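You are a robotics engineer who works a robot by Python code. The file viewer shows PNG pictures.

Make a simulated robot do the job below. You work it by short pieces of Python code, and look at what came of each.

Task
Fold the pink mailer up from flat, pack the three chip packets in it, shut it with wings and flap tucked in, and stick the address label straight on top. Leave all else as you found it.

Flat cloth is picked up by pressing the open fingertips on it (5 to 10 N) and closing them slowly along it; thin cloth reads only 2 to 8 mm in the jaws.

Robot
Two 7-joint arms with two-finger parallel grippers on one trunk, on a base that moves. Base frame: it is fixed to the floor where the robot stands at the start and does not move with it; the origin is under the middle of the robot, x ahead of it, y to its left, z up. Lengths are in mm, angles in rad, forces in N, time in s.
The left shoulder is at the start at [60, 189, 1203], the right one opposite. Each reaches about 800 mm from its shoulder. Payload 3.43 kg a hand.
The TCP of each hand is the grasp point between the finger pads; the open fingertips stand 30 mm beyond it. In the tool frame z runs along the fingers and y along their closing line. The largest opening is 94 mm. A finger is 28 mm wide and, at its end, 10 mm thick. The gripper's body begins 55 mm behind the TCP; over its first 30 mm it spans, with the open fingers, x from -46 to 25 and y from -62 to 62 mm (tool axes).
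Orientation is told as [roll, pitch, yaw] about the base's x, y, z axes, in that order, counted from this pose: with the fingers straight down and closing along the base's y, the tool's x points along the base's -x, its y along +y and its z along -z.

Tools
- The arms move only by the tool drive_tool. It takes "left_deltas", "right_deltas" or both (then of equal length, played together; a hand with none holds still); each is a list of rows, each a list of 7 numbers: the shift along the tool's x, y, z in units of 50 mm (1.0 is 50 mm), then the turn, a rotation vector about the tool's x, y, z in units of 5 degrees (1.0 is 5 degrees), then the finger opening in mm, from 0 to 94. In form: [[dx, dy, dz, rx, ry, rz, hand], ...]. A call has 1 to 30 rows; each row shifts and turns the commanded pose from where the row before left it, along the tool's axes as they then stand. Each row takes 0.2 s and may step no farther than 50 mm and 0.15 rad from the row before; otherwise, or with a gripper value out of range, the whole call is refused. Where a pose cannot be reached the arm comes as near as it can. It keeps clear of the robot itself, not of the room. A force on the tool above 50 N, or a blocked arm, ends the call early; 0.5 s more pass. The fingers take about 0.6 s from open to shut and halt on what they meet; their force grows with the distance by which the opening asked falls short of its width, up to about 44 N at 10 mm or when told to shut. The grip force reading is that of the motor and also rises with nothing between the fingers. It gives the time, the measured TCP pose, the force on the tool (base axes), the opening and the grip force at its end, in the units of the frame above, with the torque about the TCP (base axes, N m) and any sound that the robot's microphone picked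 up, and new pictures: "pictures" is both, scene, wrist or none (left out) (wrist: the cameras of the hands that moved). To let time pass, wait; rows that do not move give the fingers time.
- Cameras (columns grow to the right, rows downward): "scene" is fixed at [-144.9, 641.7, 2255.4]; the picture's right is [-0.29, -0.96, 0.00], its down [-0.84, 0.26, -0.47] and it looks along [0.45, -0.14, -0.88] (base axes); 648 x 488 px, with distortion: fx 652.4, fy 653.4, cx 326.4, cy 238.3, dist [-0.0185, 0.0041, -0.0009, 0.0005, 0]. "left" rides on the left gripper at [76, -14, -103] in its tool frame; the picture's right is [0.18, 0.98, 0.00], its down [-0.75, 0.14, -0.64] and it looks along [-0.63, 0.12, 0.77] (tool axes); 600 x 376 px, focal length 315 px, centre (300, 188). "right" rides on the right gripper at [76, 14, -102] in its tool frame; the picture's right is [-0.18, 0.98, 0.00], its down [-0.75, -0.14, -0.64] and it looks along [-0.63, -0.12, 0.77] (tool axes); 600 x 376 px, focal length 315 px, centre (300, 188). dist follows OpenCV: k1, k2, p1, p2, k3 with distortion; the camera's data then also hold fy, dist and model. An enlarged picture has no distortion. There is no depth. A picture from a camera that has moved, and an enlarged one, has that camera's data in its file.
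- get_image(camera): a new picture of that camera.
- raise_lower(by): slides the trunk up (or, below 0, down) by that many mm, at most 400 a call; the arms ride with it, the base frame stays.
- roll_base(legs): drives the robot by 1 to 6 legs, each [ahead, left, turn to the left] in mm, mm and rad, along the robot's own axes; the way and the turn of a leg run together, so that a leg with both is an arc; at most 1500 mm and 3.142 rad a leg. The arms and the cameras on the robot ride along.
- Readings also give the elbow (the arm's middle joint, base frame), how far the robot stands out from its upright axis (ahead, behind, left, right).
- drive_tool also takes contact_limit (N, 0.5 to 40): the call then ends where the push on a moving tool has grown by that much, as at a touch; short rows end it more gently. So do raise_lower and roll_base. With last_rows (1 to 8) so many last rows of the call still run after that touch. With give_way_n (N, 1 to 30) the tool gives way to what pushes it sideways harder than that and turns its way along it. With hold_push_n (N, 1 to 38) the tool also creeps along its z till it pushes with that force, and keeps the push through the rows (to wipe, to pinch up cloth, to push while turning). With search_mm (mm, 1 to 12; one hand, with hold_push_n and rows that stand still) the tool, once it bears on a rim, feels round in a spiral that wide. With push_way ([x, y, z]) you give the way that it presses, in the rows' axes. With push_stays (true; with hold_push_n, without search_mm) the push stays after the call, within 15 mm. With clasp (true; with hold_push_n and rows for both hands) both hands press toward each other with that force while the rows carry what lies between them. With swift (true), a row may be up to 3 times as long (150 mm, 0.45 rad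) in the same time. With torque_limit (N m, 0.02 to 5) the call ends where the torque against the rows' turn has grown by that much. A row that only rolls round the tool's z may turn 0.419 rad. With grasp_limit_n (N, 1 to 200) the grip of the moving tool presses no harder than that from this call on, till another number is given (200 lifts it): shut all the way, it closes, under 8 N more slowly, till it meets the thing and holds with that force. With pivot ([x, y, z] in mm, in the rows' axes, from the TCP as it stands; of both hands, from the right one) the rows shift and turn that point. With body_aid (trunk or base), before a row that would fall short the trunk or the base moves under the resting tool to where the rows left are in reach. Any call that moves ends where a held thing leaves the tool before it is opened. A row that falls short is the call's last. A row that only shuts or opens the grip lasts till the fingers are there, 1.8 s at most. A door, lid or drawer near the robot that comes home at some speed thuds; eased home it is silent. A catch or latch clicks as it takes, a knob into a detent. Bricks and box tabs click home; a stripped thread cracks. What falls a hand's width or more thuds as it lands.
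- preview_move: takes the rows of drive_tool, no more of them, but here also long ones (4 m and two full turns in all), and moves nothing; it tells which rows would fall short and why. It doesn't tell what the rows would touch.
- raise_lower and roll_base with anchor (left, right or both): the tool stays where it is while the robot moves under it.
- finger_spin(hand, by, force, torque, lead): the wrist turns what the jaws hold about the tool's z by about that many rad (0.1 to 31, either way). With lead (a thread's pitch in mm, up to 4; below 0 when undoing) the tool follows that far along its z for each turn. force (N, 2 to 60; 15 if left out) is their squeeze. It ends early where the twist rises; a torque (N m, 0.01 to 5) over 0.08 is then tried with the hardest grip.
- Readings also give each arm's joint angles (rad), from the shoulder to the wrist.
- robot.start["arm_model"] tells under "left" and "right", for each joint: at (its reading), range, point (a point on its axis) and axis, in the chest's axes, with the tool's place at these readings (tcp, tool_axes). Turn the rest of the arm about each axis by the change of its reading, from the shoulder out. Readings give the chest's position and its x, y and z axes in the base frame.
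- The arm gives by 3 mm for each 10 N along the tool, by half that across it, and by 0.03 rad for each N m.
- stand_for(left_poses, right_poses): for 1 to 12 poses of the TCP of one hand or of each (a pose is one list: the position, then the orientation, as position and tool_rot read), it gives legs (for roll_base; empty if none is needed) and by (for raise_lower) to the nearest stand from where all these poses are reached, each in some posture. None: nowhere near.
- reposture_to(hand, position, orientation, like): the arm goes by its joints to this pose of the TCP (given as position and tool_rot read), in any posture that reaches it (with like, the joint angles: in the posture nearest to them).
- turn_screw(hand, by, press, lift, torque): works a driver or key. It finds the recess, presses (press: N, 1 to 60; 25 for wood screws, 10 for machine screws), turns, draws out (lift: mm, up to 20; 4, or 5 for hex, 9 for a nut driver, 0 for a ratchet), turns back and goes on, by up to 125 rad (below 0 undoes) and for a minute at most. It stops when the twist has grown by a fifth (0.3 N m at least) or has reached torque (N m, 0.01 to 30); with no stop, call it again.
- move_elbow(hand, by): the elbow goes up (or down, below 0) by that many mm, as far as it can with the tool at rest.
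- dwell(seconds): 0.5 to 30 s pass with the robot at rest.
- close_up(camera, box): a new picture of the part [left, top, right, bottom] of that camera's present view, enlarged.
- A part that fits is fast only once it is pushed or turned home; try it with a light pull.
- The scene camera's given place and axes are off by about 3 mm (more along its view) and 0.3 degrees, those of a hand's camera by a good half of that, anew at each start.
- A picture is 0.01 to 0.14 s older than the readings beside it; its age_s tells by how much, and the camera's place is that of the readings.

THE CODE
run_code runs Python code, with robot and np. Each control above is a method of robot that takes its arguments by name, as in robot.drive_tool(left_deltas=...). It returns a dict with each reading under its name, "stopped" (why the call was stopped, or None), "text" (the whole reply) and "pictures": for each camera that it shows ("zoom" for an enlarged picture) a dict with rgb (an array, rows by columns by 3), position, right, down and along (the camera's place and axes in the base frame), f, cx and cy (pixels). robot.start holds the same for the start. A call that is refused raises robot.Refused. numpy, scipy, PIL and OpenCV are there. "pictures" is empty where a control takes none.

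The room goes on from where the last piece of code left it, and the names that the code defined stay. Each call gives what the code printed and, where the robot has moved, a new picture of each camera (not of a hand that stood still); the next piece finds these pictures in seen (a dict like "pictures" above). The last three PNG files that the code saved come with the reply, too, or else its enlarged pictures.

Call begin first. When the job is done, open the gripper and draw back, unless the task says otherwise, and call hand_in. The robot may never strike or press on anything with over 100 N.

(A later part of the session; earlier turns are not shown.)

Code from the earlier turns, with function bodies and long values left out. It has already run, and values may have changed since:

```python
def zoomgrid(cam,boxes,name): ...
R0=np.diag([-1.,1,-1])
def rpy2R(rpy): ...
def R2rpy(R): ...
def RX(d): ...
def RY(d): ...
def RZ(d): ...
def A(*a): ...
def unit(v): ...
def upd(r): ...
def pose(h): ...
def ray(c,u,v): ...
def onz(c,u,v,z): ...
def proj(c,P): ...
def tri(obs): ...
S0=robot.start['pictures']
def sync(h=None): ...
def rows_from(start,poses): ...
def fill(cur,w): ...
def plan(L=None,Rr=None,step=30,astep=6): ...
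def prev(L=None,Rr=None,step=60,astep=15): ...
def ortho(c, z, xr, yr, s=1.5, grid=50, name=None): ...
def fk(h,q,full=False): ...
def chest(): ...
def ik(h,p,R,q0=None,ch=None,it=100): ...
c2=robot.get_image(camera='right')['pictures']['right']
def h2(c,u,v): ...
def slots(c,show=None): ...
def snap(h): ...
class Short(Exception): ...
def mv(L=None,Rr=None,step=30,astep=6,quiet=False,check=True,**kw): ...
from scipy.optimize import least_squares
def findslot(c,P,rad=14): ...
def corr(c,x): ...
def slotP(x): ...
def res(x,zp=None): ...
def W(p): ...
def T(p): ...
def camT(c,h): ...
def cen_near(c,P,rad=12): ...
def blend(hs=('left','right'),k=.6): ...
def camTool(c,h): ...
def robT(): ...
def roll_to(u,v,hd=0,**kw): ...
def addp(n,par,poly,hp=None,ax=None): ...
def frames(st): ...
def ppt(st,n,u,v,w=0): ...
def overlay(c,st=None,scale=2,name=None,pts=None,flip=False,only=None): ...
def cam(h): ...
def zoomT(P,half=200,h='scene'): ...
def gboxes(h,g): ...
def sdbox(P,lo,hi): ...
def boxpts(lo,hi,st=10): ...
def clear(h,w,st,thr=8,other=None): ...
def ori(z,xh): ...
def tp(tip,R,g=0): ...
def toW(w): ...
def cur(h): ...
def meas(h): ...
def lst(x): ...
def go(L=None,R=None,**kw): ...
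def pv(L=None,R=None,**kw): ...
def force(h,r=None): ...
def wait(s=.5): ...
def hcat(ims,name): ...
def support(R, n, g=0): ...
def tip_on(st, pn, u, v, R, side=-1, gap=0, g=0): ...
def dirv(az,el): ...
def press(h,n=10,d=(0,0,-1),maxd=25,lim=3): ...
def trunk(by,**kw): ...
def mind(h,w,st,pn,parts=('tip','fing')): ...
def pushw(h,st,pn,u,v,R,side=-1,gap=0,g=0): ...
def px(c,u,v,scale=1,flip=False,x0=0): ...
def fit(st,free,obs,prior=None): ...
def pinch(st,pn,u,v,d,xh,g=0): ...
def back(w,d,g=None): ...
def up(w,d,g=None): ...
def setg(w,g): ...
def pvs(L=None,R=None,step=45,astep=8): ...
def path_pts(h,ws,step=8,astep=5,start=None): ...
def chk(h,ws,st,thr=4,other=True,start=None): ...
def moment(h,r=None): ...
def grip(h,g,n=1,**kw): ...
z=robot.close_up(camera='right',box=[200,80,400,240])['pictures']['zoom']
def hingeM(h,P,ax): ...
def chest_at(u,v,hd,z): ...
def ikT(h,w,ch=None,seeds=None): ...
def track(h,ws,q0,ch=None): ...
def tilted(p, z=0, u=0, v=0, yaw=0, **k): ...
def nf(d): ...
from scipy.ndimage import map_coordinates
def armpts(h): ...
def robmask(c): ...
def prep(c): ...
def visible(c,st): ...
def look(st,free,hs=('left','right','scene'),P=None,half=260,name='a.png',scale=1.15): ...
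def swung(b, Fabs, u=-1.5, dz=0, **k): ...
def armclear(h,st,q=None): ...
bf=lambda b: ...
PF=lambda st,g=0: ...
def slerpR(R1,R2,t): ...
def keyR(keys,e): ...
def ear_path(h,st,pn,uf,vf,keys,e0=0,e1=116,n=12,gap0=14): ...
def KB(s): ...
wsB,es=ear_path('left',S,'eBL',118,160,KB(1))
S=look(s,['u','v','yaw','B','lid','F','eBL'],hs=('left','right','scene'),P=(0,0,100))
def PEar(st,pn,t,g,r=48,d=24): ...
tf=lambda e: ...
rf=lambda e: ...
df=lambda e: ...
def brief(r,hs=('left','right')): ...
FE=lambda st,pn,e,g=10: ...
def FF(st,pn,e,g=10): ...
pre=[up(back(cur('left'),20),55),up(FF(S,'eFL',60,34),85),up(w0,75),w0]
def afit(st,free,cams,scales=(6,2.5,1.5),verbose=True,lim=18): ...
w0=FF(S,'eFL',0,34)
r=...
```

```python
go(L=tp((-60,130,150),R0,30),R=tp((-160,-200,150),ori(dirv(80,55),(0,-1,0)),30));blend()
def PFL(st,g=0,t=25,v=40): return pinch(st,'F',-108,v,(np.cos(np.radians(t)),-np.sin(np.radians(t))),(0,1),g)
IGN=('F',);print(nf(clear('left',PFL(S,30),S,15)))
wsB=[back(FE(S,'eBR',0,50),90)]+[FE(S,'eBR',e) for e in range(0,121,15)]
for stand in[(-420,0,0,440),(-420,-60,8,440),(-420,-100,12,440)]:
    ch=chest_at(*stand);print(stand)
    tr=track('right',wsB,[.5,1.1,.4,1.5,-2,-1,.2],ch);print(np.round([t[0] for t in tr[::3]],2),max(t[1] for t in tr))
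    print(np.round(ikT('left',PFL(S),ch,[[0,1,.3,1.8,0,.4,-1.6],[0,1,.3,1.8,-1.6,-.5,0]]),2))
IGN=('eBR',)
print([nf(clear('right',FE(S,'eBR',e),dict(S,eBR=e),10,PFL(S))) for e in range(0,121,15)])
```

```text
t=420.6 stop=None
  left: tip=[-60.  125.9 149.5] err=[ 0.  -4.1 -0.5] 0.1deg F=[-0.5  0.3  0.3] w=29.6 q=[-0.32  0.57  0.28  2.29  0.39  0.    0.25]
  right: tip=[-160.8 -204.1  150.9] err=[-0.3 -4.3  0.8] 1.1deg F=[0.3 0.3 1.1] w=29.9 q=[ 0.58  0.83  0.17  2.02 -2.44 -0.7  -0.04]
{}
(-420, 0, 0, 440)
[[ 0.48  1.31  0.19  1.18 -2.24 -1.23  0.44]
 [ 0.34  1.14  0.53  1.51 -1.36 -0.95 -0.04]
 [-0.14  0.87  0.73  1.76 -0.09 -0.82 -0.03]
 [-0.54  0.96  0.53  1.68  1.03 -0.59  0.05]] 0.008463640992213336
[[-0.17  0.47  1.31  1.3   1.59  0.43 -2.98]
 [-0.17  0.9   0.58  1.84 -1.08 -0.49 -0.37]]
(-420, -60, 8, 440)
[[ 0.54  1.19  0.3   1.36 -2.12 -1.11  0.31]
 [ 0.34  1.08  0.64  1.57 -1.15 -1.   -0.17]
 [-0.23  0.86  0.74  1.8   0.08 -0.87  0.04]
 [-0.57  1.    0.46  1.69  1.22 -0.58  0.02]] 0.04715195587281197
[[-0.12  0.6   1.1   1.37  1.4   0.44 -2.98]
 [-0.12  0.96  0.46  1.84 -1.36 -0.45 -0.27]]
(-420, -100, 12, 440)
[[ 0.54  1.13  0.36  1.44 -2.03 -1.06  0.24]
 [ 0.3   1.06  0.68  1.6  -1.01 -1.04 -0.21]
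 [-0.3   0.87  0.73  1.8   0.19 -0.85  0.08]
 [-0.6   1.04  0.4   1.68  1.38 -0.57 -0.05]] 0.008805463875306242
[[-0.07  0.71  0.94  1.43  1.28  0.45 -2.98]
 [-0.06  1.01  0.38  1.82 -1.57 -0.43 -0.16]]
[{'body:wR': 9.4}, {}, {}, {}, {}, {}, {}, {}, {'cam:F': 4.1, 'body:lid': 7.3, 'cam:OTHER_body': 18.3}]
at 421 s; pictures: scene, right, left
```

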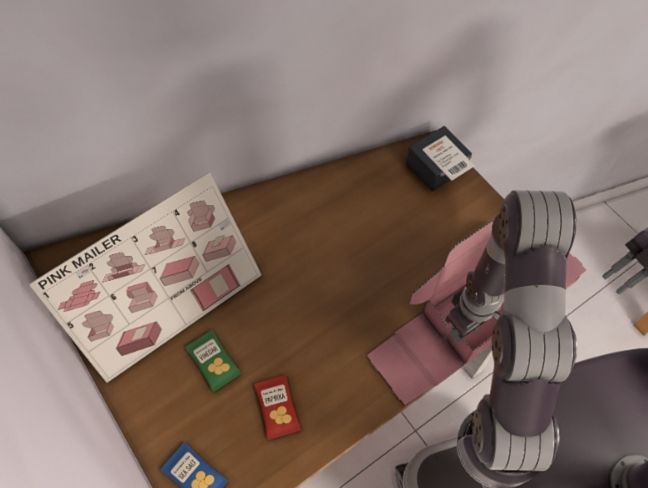

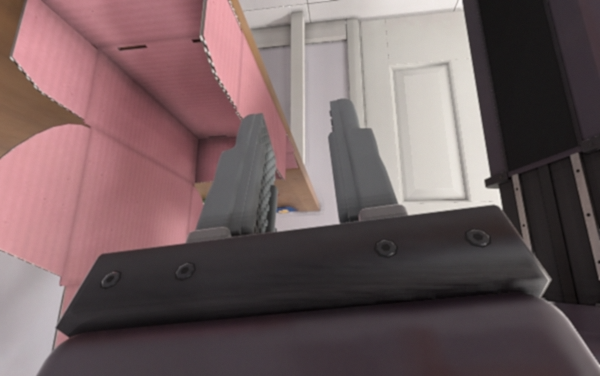

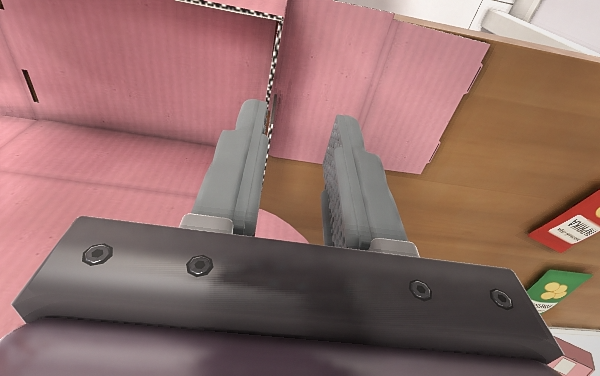

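```python
roll_to(-430,0,0)
print(cur('left')[0],cur('right')[0])
S=look(S,['u','v','yaw','B','F','eBL','eFL','eFR','eBR'],hs=('left','right','scene'),P=(0,0,100))
w=PFL(S,30)
wsL=[tp((-80,90,130),ori(dirv(-30,62),(0,.3,-1)),30),back(w,80),w]
print(chk('left',wsL,S,6),pvs(L=wsL))
w0=FE(S,'eBR',0,50);wsR=[tp((-40,-265,125),ori(dirv(90,45),(0,-1,0)),50),back(w0,90),w0]
print(chk('right',wsR,S,6),pvs(R=wsR+[FE(S,'eBR',e) for e in(30,60,90,119)]))
```

```text
robot (array([-428.963,    3.819]), np.float64(0.5249800909839131)) None ['stops so far: 1, the hardest at 51 N']
[-116.797  110.479  178.8  ] [-105.286 -253.604  176.5  ]
{'u': -19.5, 'v': 0.6, 'yaw': 0.1, 'B': 90.1, 'F': 89.4, 'eBL': 86.9, 'eFL': 90.1, 'eFR': 2.3, 'eBR': 1.3} inl 0.77 1655
{} ok
{} ok
at 423 s; pictures: scene, right, left, a.png, scene_a.png
```

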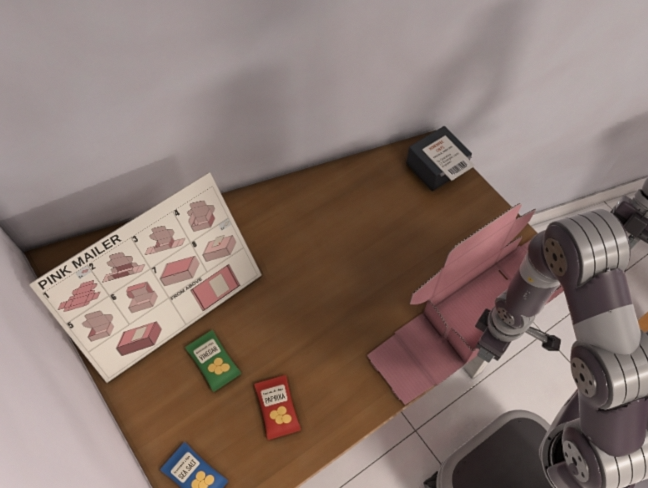

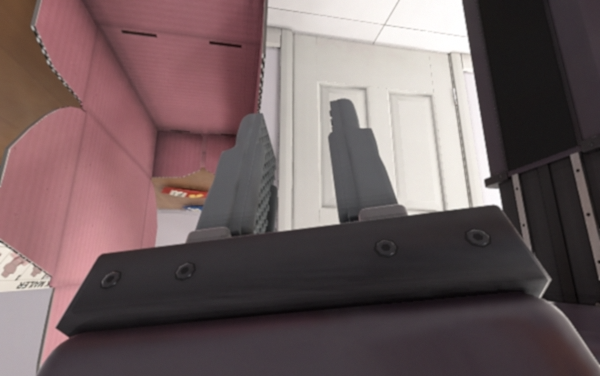

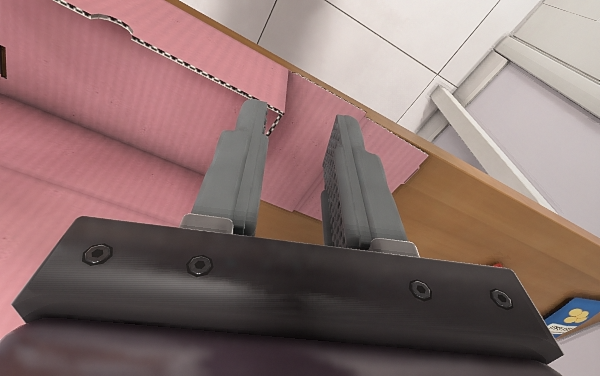

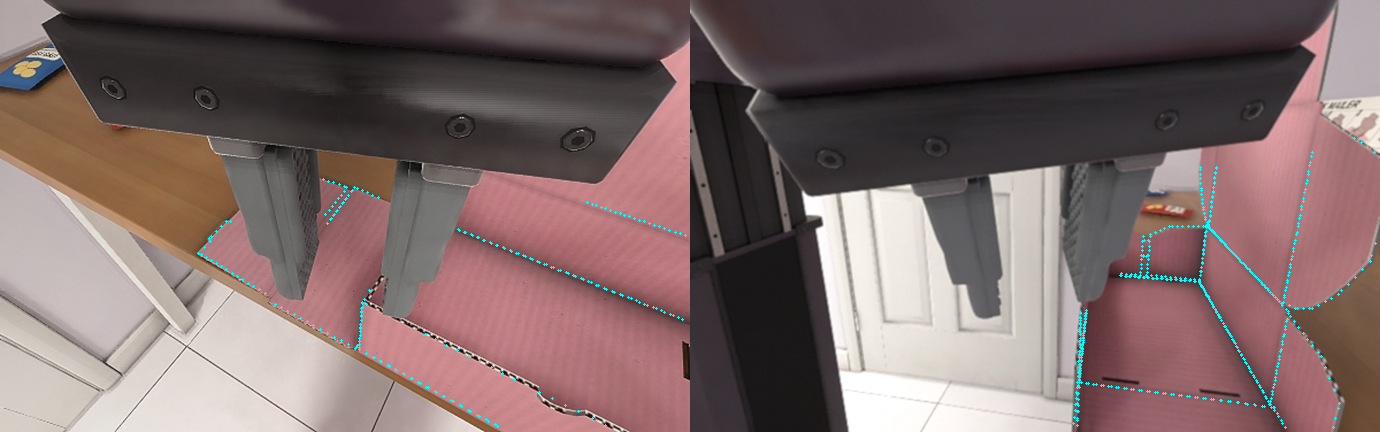

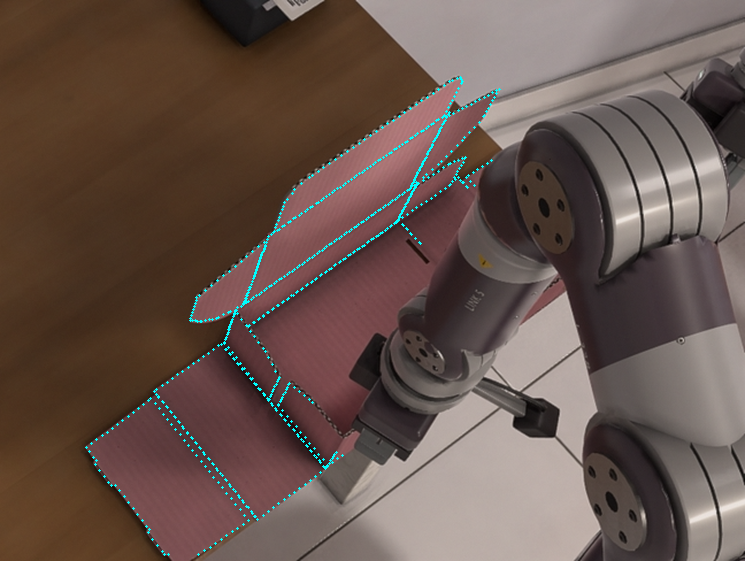

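```python
S.update(eBL=90,eFR=0,eBR=0,F=90)
go(L=wsL[:2],R=wsR[:2],step=20);blend()
r=go(L=[w,w],R=[w0,w0],step=10,contact_limit=6);assert not r['stopped']
grip('left',0,2,quiet=True);grip('right',10,3,quiet=True)
r=go(R=[FE(dict(S,B=88),'eBR',e) for e in range(0,51,5)],contact_limit=8,astep=4);brief(r,('left',))
s=look(dict(S,eBR=48),['B','eBR'],hs=('left','right'))
```

```text
t=427.6 stop=None
  left: tip=[-96.7  74.  109.1] err=[-1.8 -0.3  1.1] 0.3deg F=[ 0.5 -0.8 -0.8] w=29.6 q=[-0.07  0.78  0.33  2.15 -1.23 -0.46 -0.3 ]
  right: tip=[  54.4 -206.4   98.6] err=[-0.2  2.7 -1. ] 0.4deg F=[0.3 0.4 0.1] w=49.9 q=[ 0.48  1.42 -0.01  1.27 -2.25 -1.23  0.43]
t=431.5 stop=None
  left: tip=[-93.5  39.8  34.5] err=[ 0.6 -0.7 -1. ] 0.3deg F=[-0.1 -0.8  0.4] w=29.6 q=[-0.2   0.99  0.43  1.92 -1.01 -0.51 -0.41]
  right: tip=[  54.8 -134.6   49.5] err=[ 0.1 -0.3  0. ] 0.3deg F=[-0.3 -0.2 -0.2] w=49.9 q=[ 0.34  1.5   0.04  1.25 -2.08 -1.12  0.36]
t=438.7 stop=None
  right: tip=[  34.1 -128.5   43. ] err=[0.8 1.2 0.7] 0.4deg F=[ 0.  -1.6 -0.6] w=9.8 q=[ 0.18  1.1   0.44  1.8  -0.76 -0.9  -0.17]
t=438.7 stop=None
  left: tip=[-93.1  38.7  35.7] err=[ 0.8 -1.7  0.1] 0.2deg F=[0.7 0.3 3. ] w=7.1 q=[-0.2   0.98  0.44  1.92 -1.   -0.52 -0.43]
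{'B': 89.7, 'eBR': 49.5} inl 0.76 363
at 439 s; pictures: scene, right, left, a.png
```

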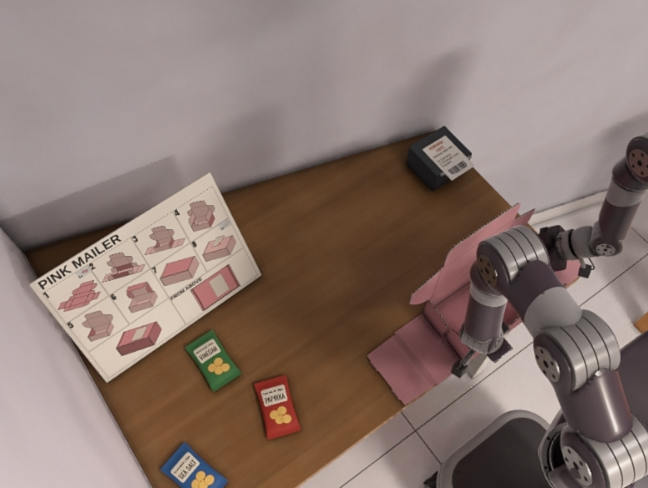

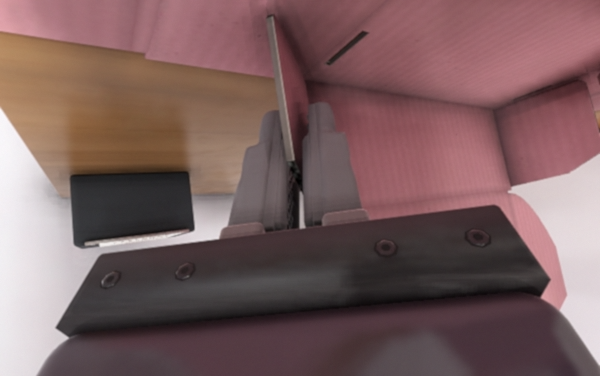

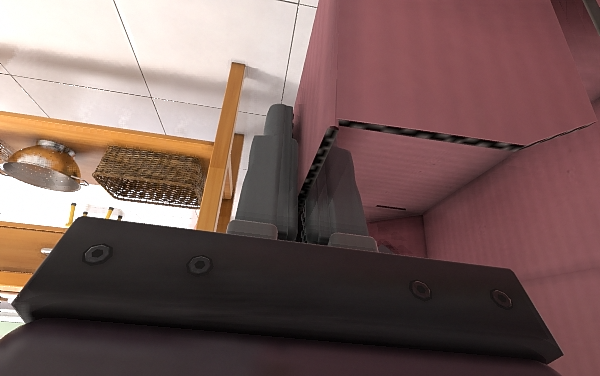

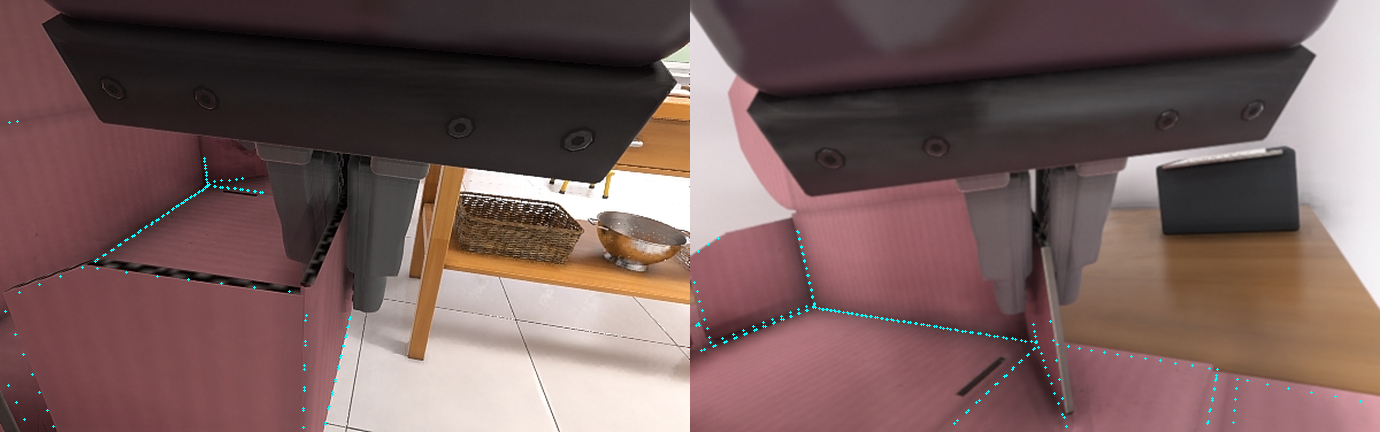

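```python
Sb=dict(S,B=88)
r=go(R=[FE(Sb,'eBR',e) for e in np.linspace(55,119,14)],contact_limit=8,astep=5);assert not r['stopped']
s=look(dict(S,eBR=115),['eBR'],hs=('right',),name='b.png')
wait(20)
r=go(R=[FE(Sb,'eBR',e) for e in np.linspace(114,90,6)],contact_limit=8,astep=5,quiet=True)
grip('right',34,2,quiet=True)
S.update(eBR=91)
w0=FF(S,'eFR',0,34)
pre=[up(back(cur('right'),20),55),up(FF(S,'eFR',60,34),85),up(w0,75),w0]
print(chk('right',pre,S,6),pvs(R=pre+[FF(S,'eFR',60),FF(S,'eFR',119)]));IGN=('eFR',)
print([nf(clear('right',FF(S,'eFR',e),dict(S,eFR=e),12,cur('left'))) for e in(0,30,60,90,120)])
go(R=pre[0],step=12,contact_limit=6);go(R=pre[1:3],step=20);blend(('right',))
s=look(S,['u','v','yaw','B','eBR','eFR'],hs=('left','right','scene'),P=(0,0,100))
```

```text
t=443.8 stop=None
  right: tip=[ 26.3 -91.9  43.2] err=[3.5 0.  0.6] 0.5deg F=[-0.5 -0.9  0.8] w=9.8 q=[-0.49  1.1   0.29  1.8   0.96 -0.57  0.06]
{'eBR': 120.0} inl 0.46 211
{} n=27 right hand would fall short: row 8 (row 8: the arm can't take that pose from this posture; short by 5.0 mm and 0.14 rad; another posture of the arm reaches the last pose; with body_aid the robot looks for a place from which the rows are in reach)
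[{}, {}, {}, {}, {}]
t=469.8 stop=None
  right: tip=[  12.2 -111.2  114.6] err=[ 1.3 -1.  -0.4] 0.3deg F=[ 0.9  1.  -0.6] w=33.6 q=[-0.27  0.77  0.43  2.09  0.22 -0.69  0.07]
t=471.8 stop=None
  right: tip=[ -49.3 -130.1  117. ] err=[42.6 22.5 10.5] 62.0deg F=[ 0.4  0.2 -0.2] w=33.6 q=[-0.18  0.88  0.01  2.22  0.71 -0.02 -0.04]
  TEXT: right hand out of reach, approached as far as the arm can: row 8 (row 8: the arm can't take that pose from this posture; short by 5.0 mm and 0.07 rad)
{'u': -19.6, 'v': 2.6, 'yaw': 0.2, 'B': 90.0, 'eBR': 88.9, 'eFR': -2.0} inl 0.64 942
at 472 s; pictures: scene, right, b.png, a.png, scene_a.png
```

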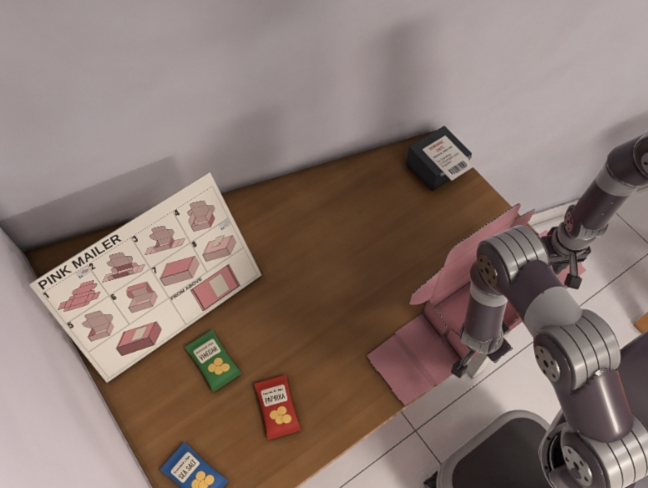

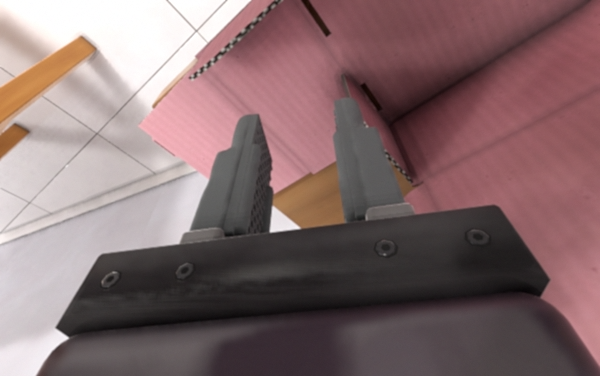

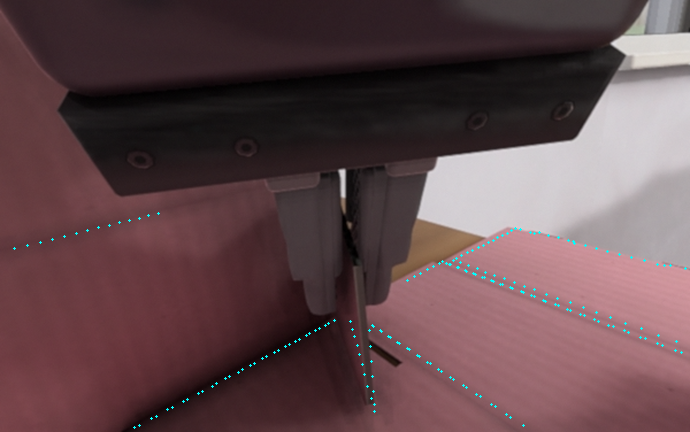

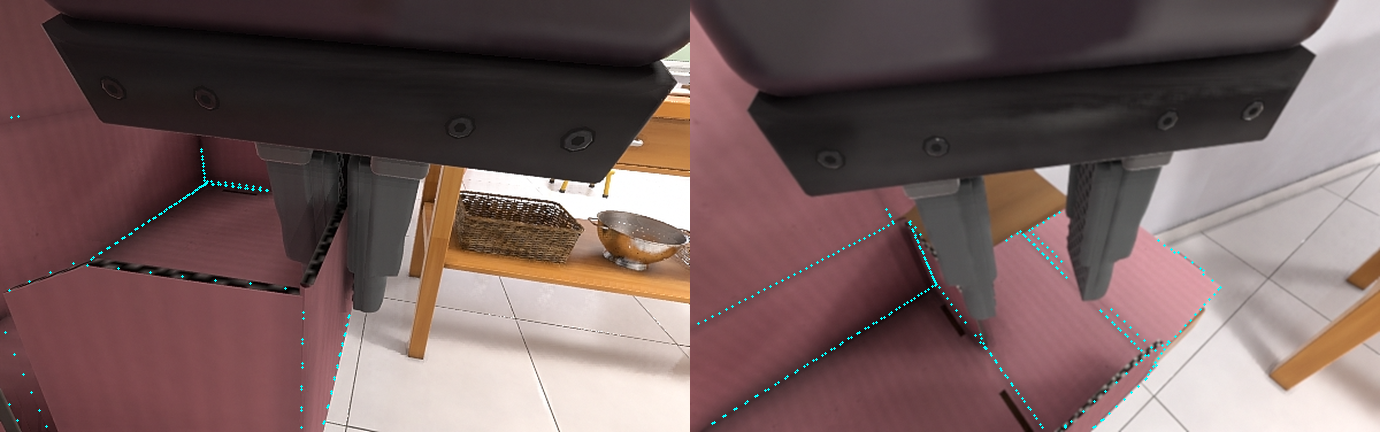

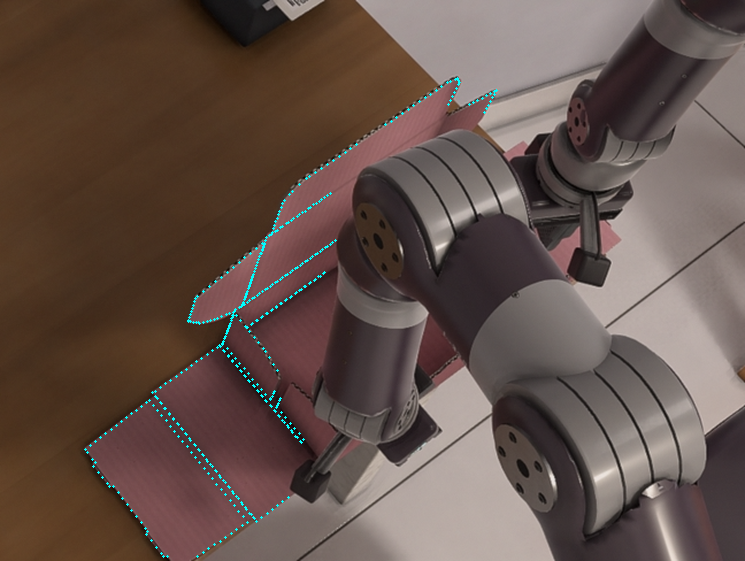

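```python
w0=FF(S,'eFR',0,34)
print(pvs(R=[up(w0,75),w0],step=20,astep=5),'|',pvs(R=[up(w0,75),w0,FF(S,'eFR',60),FF(S,'eFR',120)],step=30,astep=7))
```

```text
ok | ok
at 472 s; pictures: scene
```

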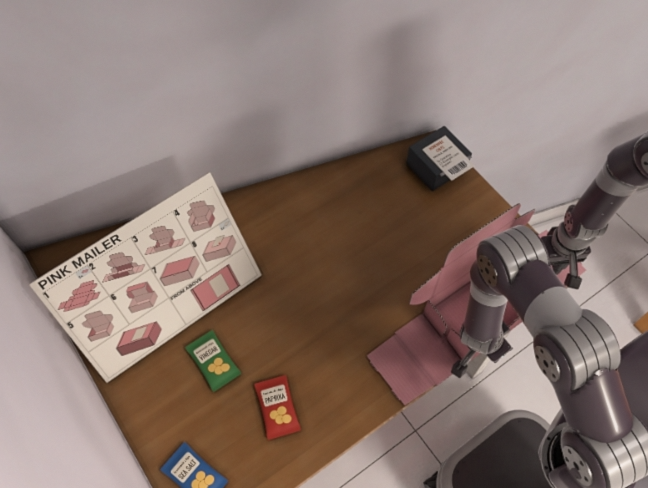

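```python
def ok(r): assert not (r['stopped'] or 'out of reach' in r['text']),'stopped'
S.update(u=-19.5,v=1,yaw=0)
w0=FF(S,'eFR',0,34)
ok(go(R=[up(w0,75)],step=20,astep=5));blend(('right',))
ok(go(R=[up(w0,70),w0],step=10,contact_limit=6))
grip('right',10,2,quiet=True)
r=go(R=[FF(S,'eFR',e) for e in np.linspace(0,120,25)[1:]],contact_limit=8,astep=5.1);brief(r,('left',));ok(r)
wait(20)
ok(go(R=[FF(S,'eFR',e) for e in np.linspace(114,90,6)],contact_limit=8,astep=5.1))
grip('right',34,2,quiet=True)
go(R=up(cur('right'),85),step=12,contact_limit=6)
S=look(dict(S,eFR=91),['u','v','yaw','eFR','eBR','eFL','eBL'],hs=('left','right','scene'),P=(0,0,100))
```

```text
t=474.7 stop=None
  right: tip=[ -94.9 -150.9  105.9] err=[-1.4  1.1 -0.6] 0.1deg F=[-0.3 -0.  -0.3] w=33.6 q=[-0.12  0.52  0.65  1.96  1.12  0.    0.58]
t=478.2 stop=None
  right: tip=[ -93.3 -152.6   32.7] err=[ 0.3 -0.7  1.2] 0.3deg F=[ 0.  -0.3 -0.1] w=33.6 q=[-0.11  0.55  1.06  1.52  1.11  0.    0.58]
t=484.2 stop=None
  right: tip=[-55.3 -88.8  30.6] err=[ 2.   0.2 -0.9] 0.4deg F=[ 1.7 -1.6  0. ] w=9.4 q=[-0.3   0.92  0.46  1.75  0.12  0.01 -0.34]
t=484.2 stop=None
  left: tip=[-94.1  39.9  34.8] err=[-0.3 -0.6 -0.7] 0.1deg F=[-0.3  1.1  2. ] w=7.1 q=[-0.2   0.99  0.44  1.91 -1.   -0.52 -0.43]
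t=506.3 stop=None
  right: tip=[ -49.6 -110.    30.8] err=[ 1.9 -0.  -0.7] 0.2deg F=[-0.1 -0.2  0. ] w=9.1 q=[-0.23  0.92  0.46  1.76  0.33 -0.   -0.1 ]
t=510.9 stop=None
  right: tip=[ -50.5 -108.6  115.4] err=[ 1.   1.4 -1.1] 0.2deg F=[ 0.2  0.5 -0.3] w=34.0 q=[-0.23  0.94 -0.09  2.22  0.    0.07  0.24]
{'u': -20.3, 'v': 1.7, 'yaw': 0.0, 'eFR': 88.5, 'eBR': 90.5, 'eFL': 91.0, 'eBL': 89.3} inl 0.66 971
at 511 s; pictures: scene, right, a.png, scene_a.png
```

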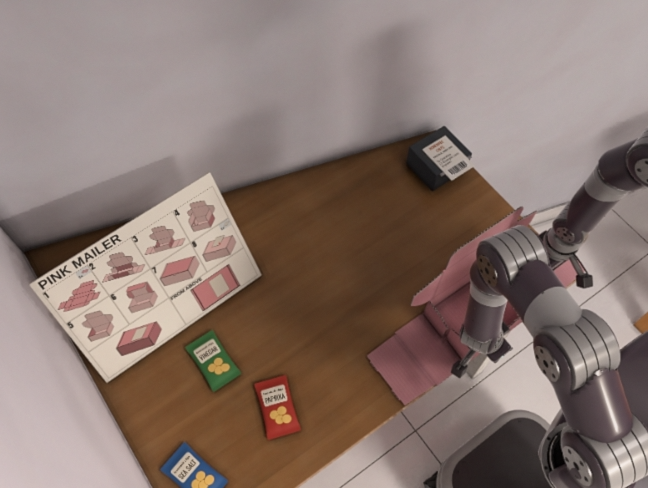

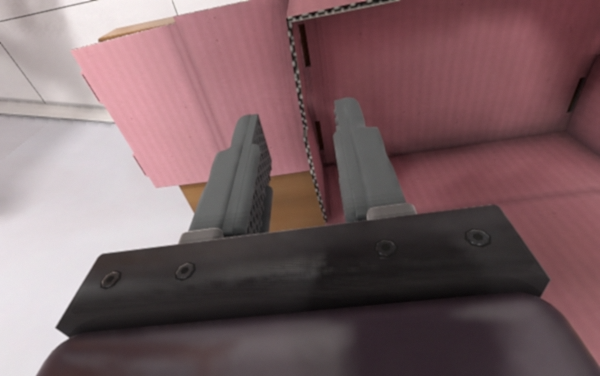

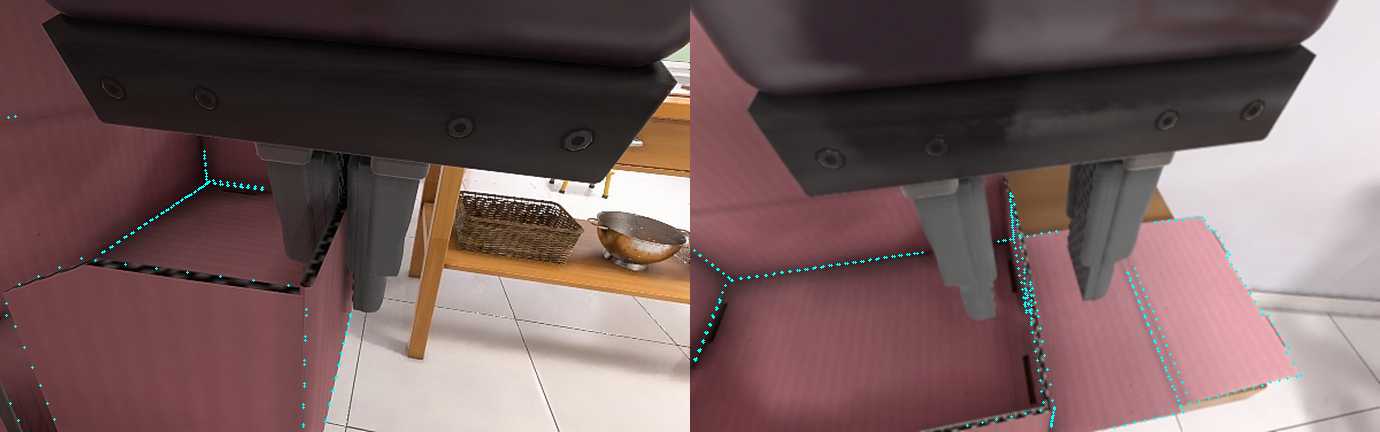

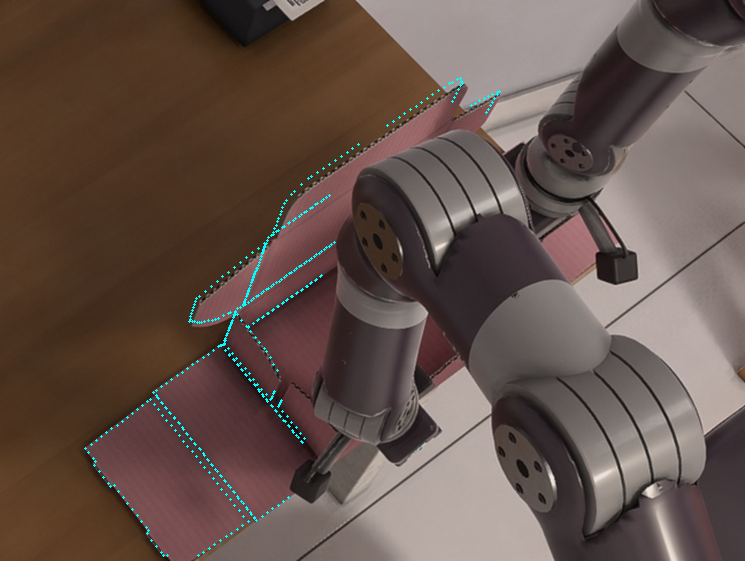

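```python
wv=tp((45,-290,150),ori(dirv(90,35),(0,-1,0)),60)
ws=[tp((-40,-200,140),ori(dirv(45,60),(-.5,-.5,-.5)),60),wv]
print(chk('right',ws,S,10),pvs(R=ws))
ok(go(R=ws,step=20));blend(('right',))
S=look(dict(S,B=91.5,lid=0),['u','v','yaw','B','lid','wR','F'],hs=('left','right','scene'),P=(0,0,100))
z=robot.close_up(camera='right',box=[150,0,450,230])['pictures']['zoom'];overlay(camT(z,'right'),S,1.6,'b.png',flip=True,only=('B','wR','oR','iR','eBR'))
```

```text
{} n=14 right hand would fall short: row 12, 13, 14 (row 12: joint 6 at its end (1 is at the shoulder); short by 15.0 mm and 0.087 rad; another posture of the arm reaches the last pose; with body_aid the robot looks for a place from which the rows are in reach)
PREVIEW chunk 0 of 18 : right hand would fall short: row 15, 16, 17, 18 (row 15: joint 6 at its end (1 is at the shoulder); short by 4.0 mm and 0.017 rad; another posture of the arm reaches the last pose; with body_aid the robot looks for a place from which the rows are in reach)
Traceback (most recent call last):
  File "code77", line 5, in <module>
    ok(go(R=ws,step=20));blend(('right',))
       ~~^^^^^^^^^^^^^^
  File "code20", line 107, in go
    def go(L=None,R=None,**kw): return mv(lst(L),lst(R),**kw)
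                                       ~~^^^^^^^^^^^^^^^^^^^^
  File "code14", line 9, in mv
    if 'every row is in reach' not in t: print('PREVIEW chunk',i,'of',n,':',t); raise Short()
                                                                                ^^^^^^^^^^^^^
Short
at 511 s; pictures: scene
```

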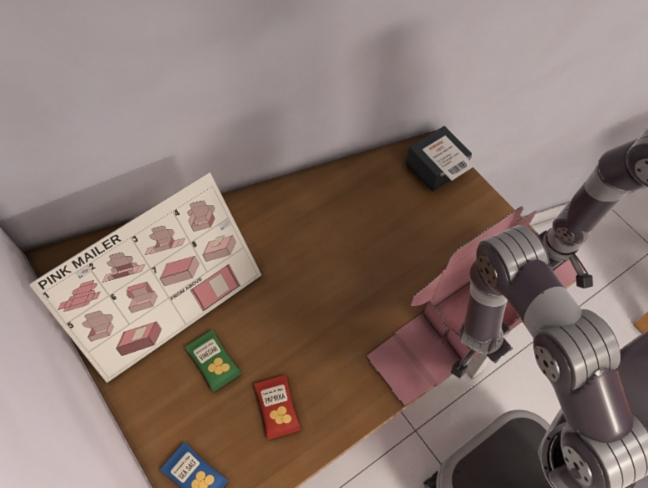

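```python
ws=[tp((-40,-260,130),ori(dirv(0,80),(-1,0,0)),60),tp((40,-290,110),ori(dirv(10,50),(-.5,0,-.5)),60),tp((50,-290,130),ori(dirv(55,40),(-.3,-.5,-.7)),60),wv]
print(chk('right',ws,S,10),pvs(R=ws))
ok(go(R=ws,step=25));blend(('right',))
S=look(dict(S,B=91.5,lid=0),['u','v','yaw','B','lid','wR','F'],hs=('left','right','scene'),P=(0,0,100))
z=robot.close_up(camera='right',box=[150,0,450,230])['pictures']['zoom'];overlay(camT(z,'right'),S,1.6,'b.png',flip=True,only=('B','wR','oR','iR','eBR'))
```

```text
{} ok
t=517.6 stop=None
  right: tip=[  47.2 -287.4  149.1] err=[ 2.2  2.6 -0.9] 0.1deg F=[-0.4 -0.1 -0.1] w=60.1 q=[ 0.63  1.36 -0.22  1.35 -2.4  -1.4   0.52]
{'u': -19.5, 'v': 2.1, 'yaw': 0.1, 'B': 93.2, 'lid': -2.1, 'wR': -1.8, 'F': 88.4} inl 0.76 1090
at 518 s; pictures: scene, right, a.png, scene_a.png, b.png
```

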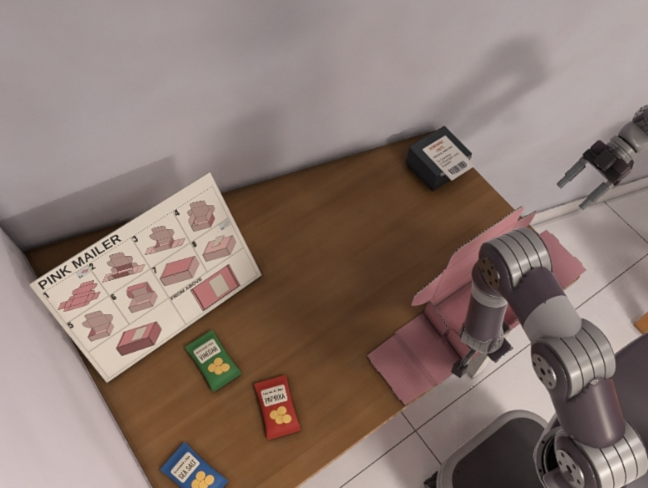

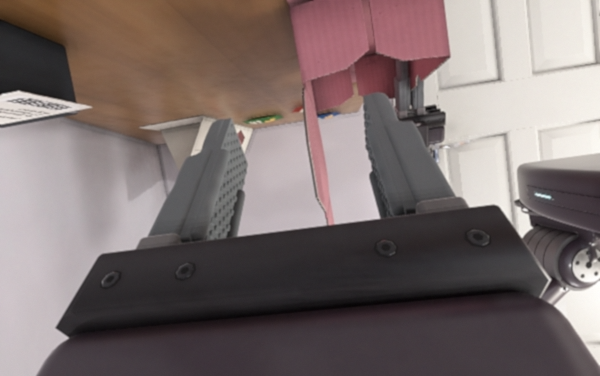

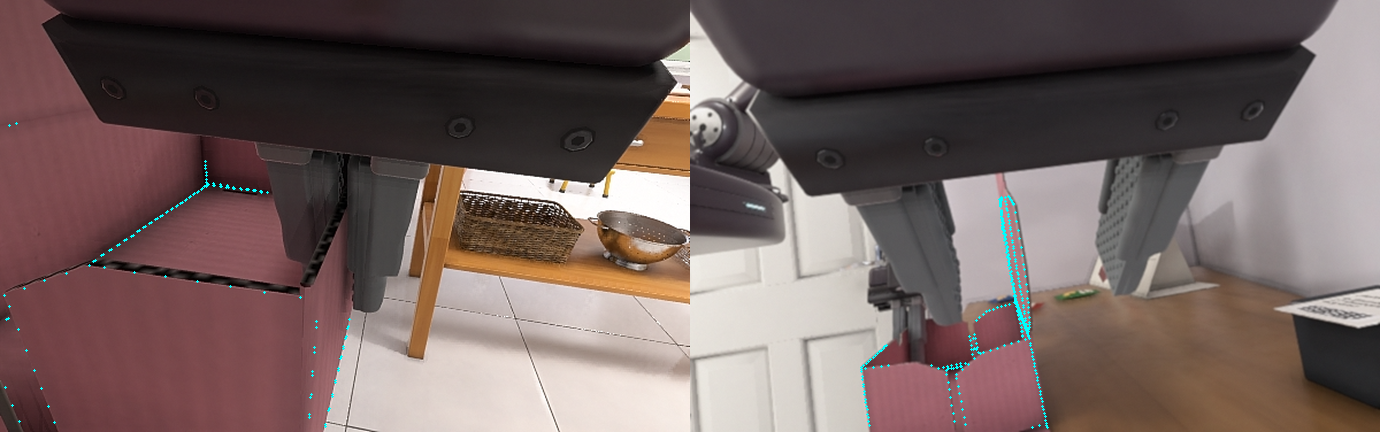

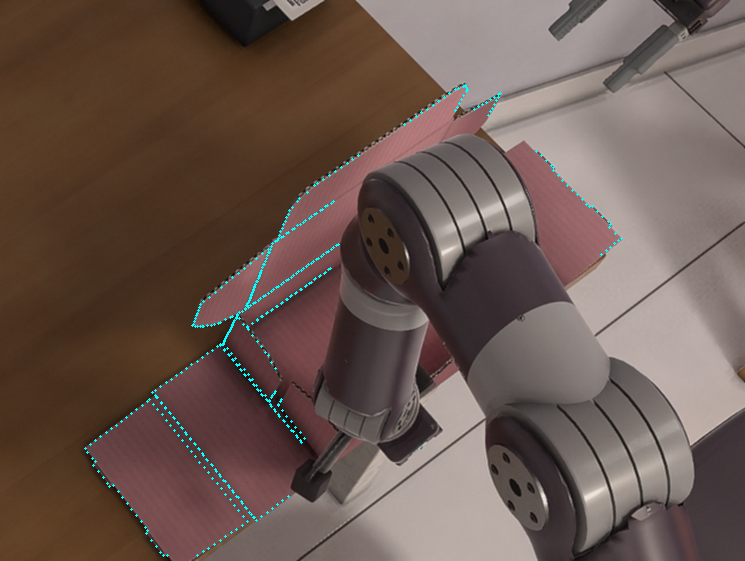

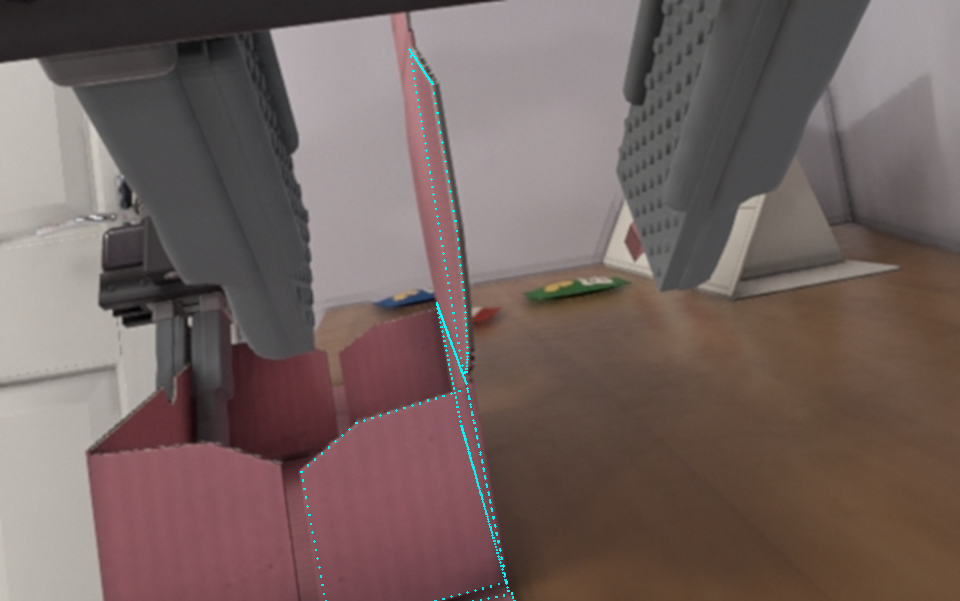

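```python
def PW(st,pn,g=0,t=30,uf=228,d=24):
    s=1 if pn[-1]=='L' else -1
    return pinch(st,pn,uf,s*(102+d),(-np.sin(np.radians(t)),-s*np.cos(np.radians(t))),(-1,0),g)
S.update(wR=0,F=90,B=92.5,lid=-1.5)
w=PW(S,'wR',40);print(chk('right',[back(w,80),w],S,6),pvs(R=[back(w,80),w,PW(dict(S,B=80),'wR')]))
ok(go(R=[back(w,80)],step=20));ok(go(R=[w],step=10,contact_limit=5))
grip('right',11,2,quiet=True)
ok(go(R=[PW(dict(S,B=b,lid=-3),'wR',11) for b in(89,86,83,80,78)],contact_limit=8));wait(3)
ok(go(R=[PW(dict(S,B=b,lid=-2),'wR',11) for b in(82,86)],contact_limit=8))
grip('right',50,2,quiet=True)
ok(go(R=back(cur('right'),85),step=20))
S=look(dict(S,B=86),['u','v','yaw','B','lid'],hs=('left','right','scene'),P=(0,0,100))
```

```text
{} ok
t=519.2 stop=None
  right: tip=[  49.2 -193.7  194.1] err=[-0.2 -0.7 -1.4] 0.3deg F=[0.5 1.3 0.6] w=40.2 q=[ 0.48  1.17 -0.16  1.61 -2.22 -1.33  0.45]
t=522.9 stop=None
  right: tip=[  51.1 -122.7  155.2] err=[ 1.2  1.  -0.4] 0.4deg F=[-0.6  0.7  0.4] w=40.2 q=[ 0.33  1.19 -0.09  1.66 -2.06 -1.2   0.36]
t=525.8 stop=None
  right: tip=[  89.9 -121.8  151.1] err=[-0.4  1.8 -0.3] 0.4deg F=[0.8 0.2 0.1] w=11.0 q=[ 0.29  1.4  -0.18  1.29 -2.2  -1.4   0.88]
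t=530.2 stop=None
  right: tip=[  68.  -122.5  154.8] err=[-0.1  1.2 -0.1] 0.3deg F=[ 0.2 -0.8 -0.1] w=10.9 q=[ 0.31  1.26 -0.12  1.52 -2.12 -1.27  0.59]
t=532.5 stop=None
  right: tip=[  71.7 -197.   197.4] err=[-0.8  0.3  0.2] 0.4deg F=[-0.7  0.1 -0.5] w=50.5 q=[ 0.45  1.24 -0.16  1.42 -2.27 -1.43  0.68]
{'u': -19.5, 'v': 2.3, 'yaw': 0.1, 'B': 88.9, 'lid': -2.9} inl 0.78 1045
at 532 s; pictures: scene, right, a.png, scene_a.png
```

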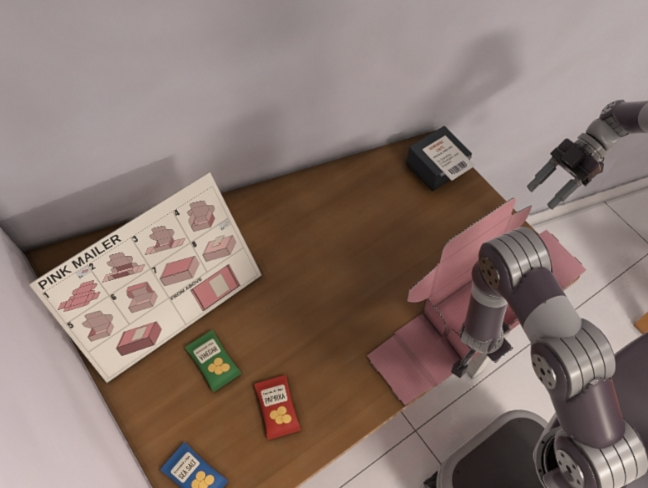

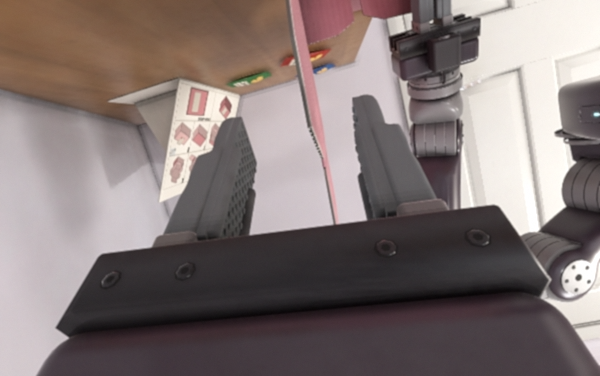

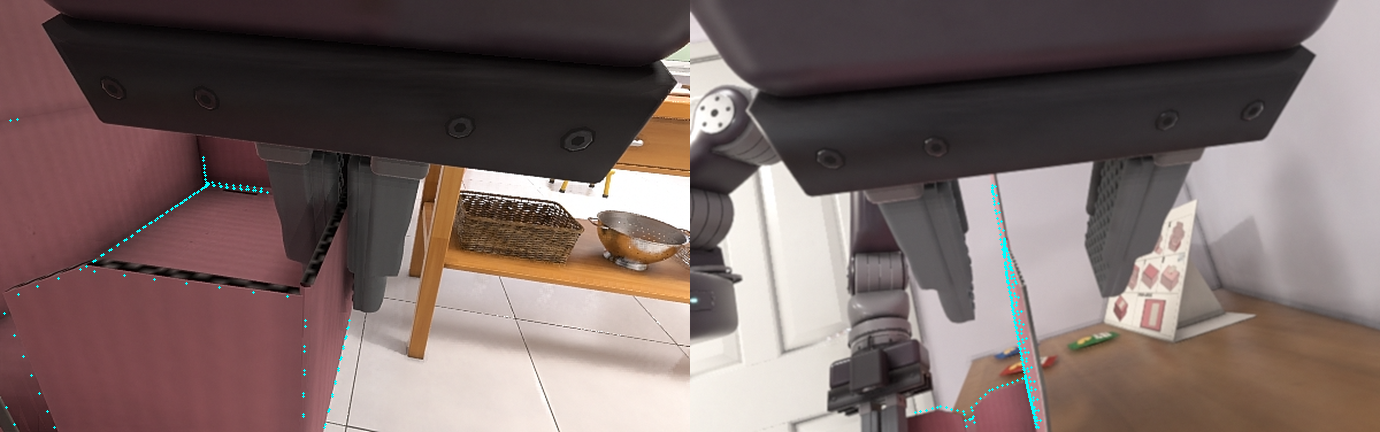

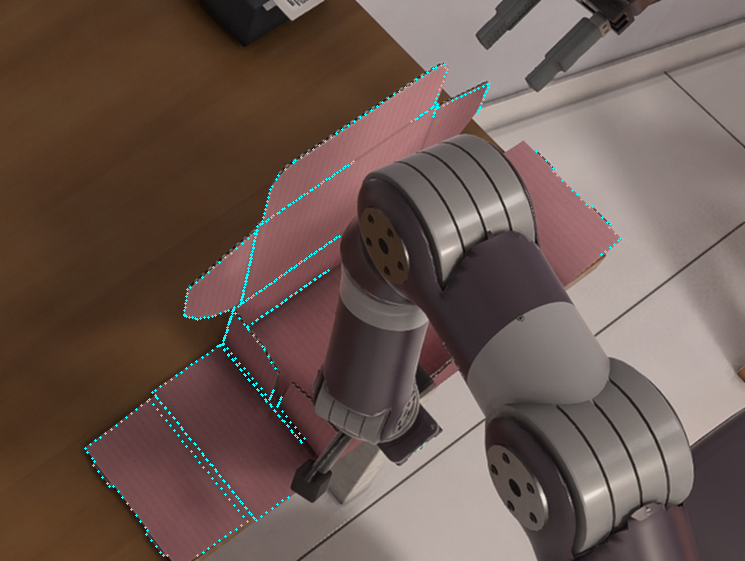

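```python
print('shelf foot',T(onz(c2,113,15,0)),T(onz(S0['right'],122,3,0)))
def sst(st,X,o,phi): return dict(st,**{'o'+X:o,'s'+X:phi/2,'i'+X:phi/2})
def sidew(h,st,X,o,phi,r,beta,g=None,gap=None,uf=-8,off=0):
    sg=1 if X=='L' else -1;s_=sst(st,X,o,phi);Rb,tb=frames(st)['base']
    out=Rb@A(0,sg,0);zz=A(0,0,1);be=np.radians(beta)
    a=-np.sin(be)*out-np.cos(be)*zz;b=-np.cos(be)*out+np.sin(be)*zz
    m=frames(s_)['i'+X][0][:,2];P=ppt(s_,'i'+X,uf,sg*(202+r))
    Cm=P-m*(1.5+4.5*abs(b@m)+off);C1=Cm-5*b
    if g is None: g=float(np.clip((115+gap-(C1-tb)@out)/np.cos(be),0,94))
    R=ori(a,Rb@A(-1,0,0));w=tp(C1-b*g/2,R,g)
    if o+phi<100:
        for k in range(60):
            if min(mind(h,w,s_,p+X) for p in'ios')>-1.0+off:break
            w=(w[0]-m,R,g)
    return w
def stageA(h,st,X):
    K=[(0,0,62,58),(10,0,60,58),(20,0,56,56),(32,0,50,52),(45,0,48,46),(58,0,48,38),(70,0,48,32),(80,5,50,27),(88,15,52,24),(90,30,54,22)]
    return [sidew(h,st,X,o,p,r,b,0) for o,p,r,b in K],[sst(st,X,o,p) for o,p,r,b in K]
wsA,sA=stageA('right',S,'R');IGN=('iR',)
for w,s in zip(wsA,sA):print(s['oR'],np.round(w[0]+30*w[1][:,2]),nf(clear('right',w,s,12,cur('left'))))
w00=(wsA[0][0]+A(0,0,-5),wsA[0][1],0)
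pre=[tp((10,-300,120),cur('right')[1],0),(w00[0]+A(0,-50,30),w00[1],0),(w00[0]+A(0,-45,0),w00[1],0),w00]
print(chk('right',pre,S,8),pvs(R=pre+wsA))
```

```text
shelf foot [-257.769 -794.394 -840.   ] [-224.781 -792.298 -840.   ]
0 [ -27. -264.  -20.] {'tip+:table': 6.0, 'tip-:table': 11.3}
10 [ -27. -262.   10.] {}
20 [ -27. -254.   36.] {}
32 [ -27. -237.   63.] {}
45 [ -27. -218.   88.] {}
58 [ -27. -193.  111.] {}
70 [ -27. -168.  125.] {}
80 [ -27. -141.  136.] {}
88 [ -27. -111.  140.] {}
90 [-27. -91. 137.] {}
{'tip+:iR': (3.9, 44), 'fing+:iR': (3.3, 44), 'tip+:table': (6.0, 44)} ok
at 532 s; pictures: scene
```

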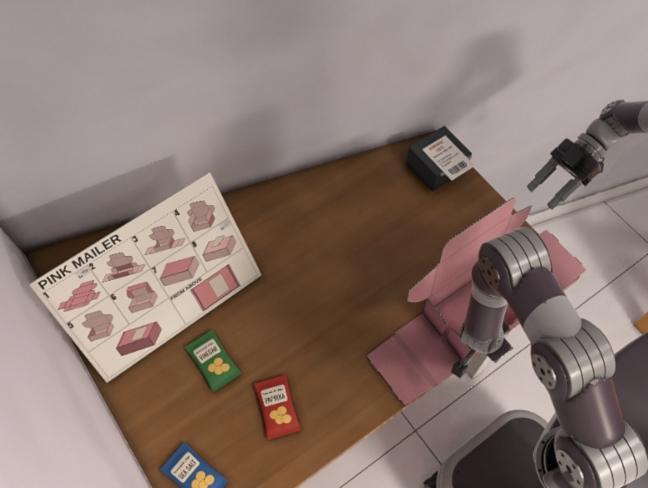

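```python
ok(go(R=pre[:3],step=25));blend(('right',))
ok(go(R=pre[3],step=8,contact_limit=5))
r=go(R=wsA[:5],step=10,contact_limit=8);brief(r,('left',));ok(r)
s=look(sst(S,'R',35,20),['oR','sR','iR'],hs=('left','right','scene'),P=(0,-100,100))
```

```text
t=537.5 stop=None
  right: tip=[ -26.4 -308.9  -25.8] err=[ 0.7  0.3 -1. ] 0.6deg F=[-0.5 -0.  -0.7] w=0.0 q=[ 0.77  1.81 -0.1   0.93 -2.46 -1.4   1.93]
t=539.8 stop=None
  right: tip=[ -27.  -262.6  -25.5] err=[ 0.1  1.8 -0.4] 0.2deg F=[ 0.  -0.9  0.1] w=0.0 q=[ 0.69  1.69 -0.02  1.13 -2.38 -1.25  1.85]
t=545.5 stop=None
  right: tip=[ -26.5 -217.5   86.9] err=[ 0.7  0.2 -1.1] 0.3deg F=[-0.4 -2.9  0.4] w=0.0 q=[ 0.54  1.1   0.11  1.73 -2.26 -0.92  1.8 ]
t=545.5 stop=None
  left: tip=[-94.3  40.1  34.7] err=[-0.5 -0.3 -0.8] 0.3deg F=[-0.8  4.2  2. ] w=7.1 q=[-0.2   0.94  0.33  2.06 -1.02 -0.51 -0.4 ]
{'oR': 36.3, 'sR': 9.4, 'iR': 9.0} inl 0.53 992
at 545 s; pictures: scene, right, a.png, scene_a.png
```

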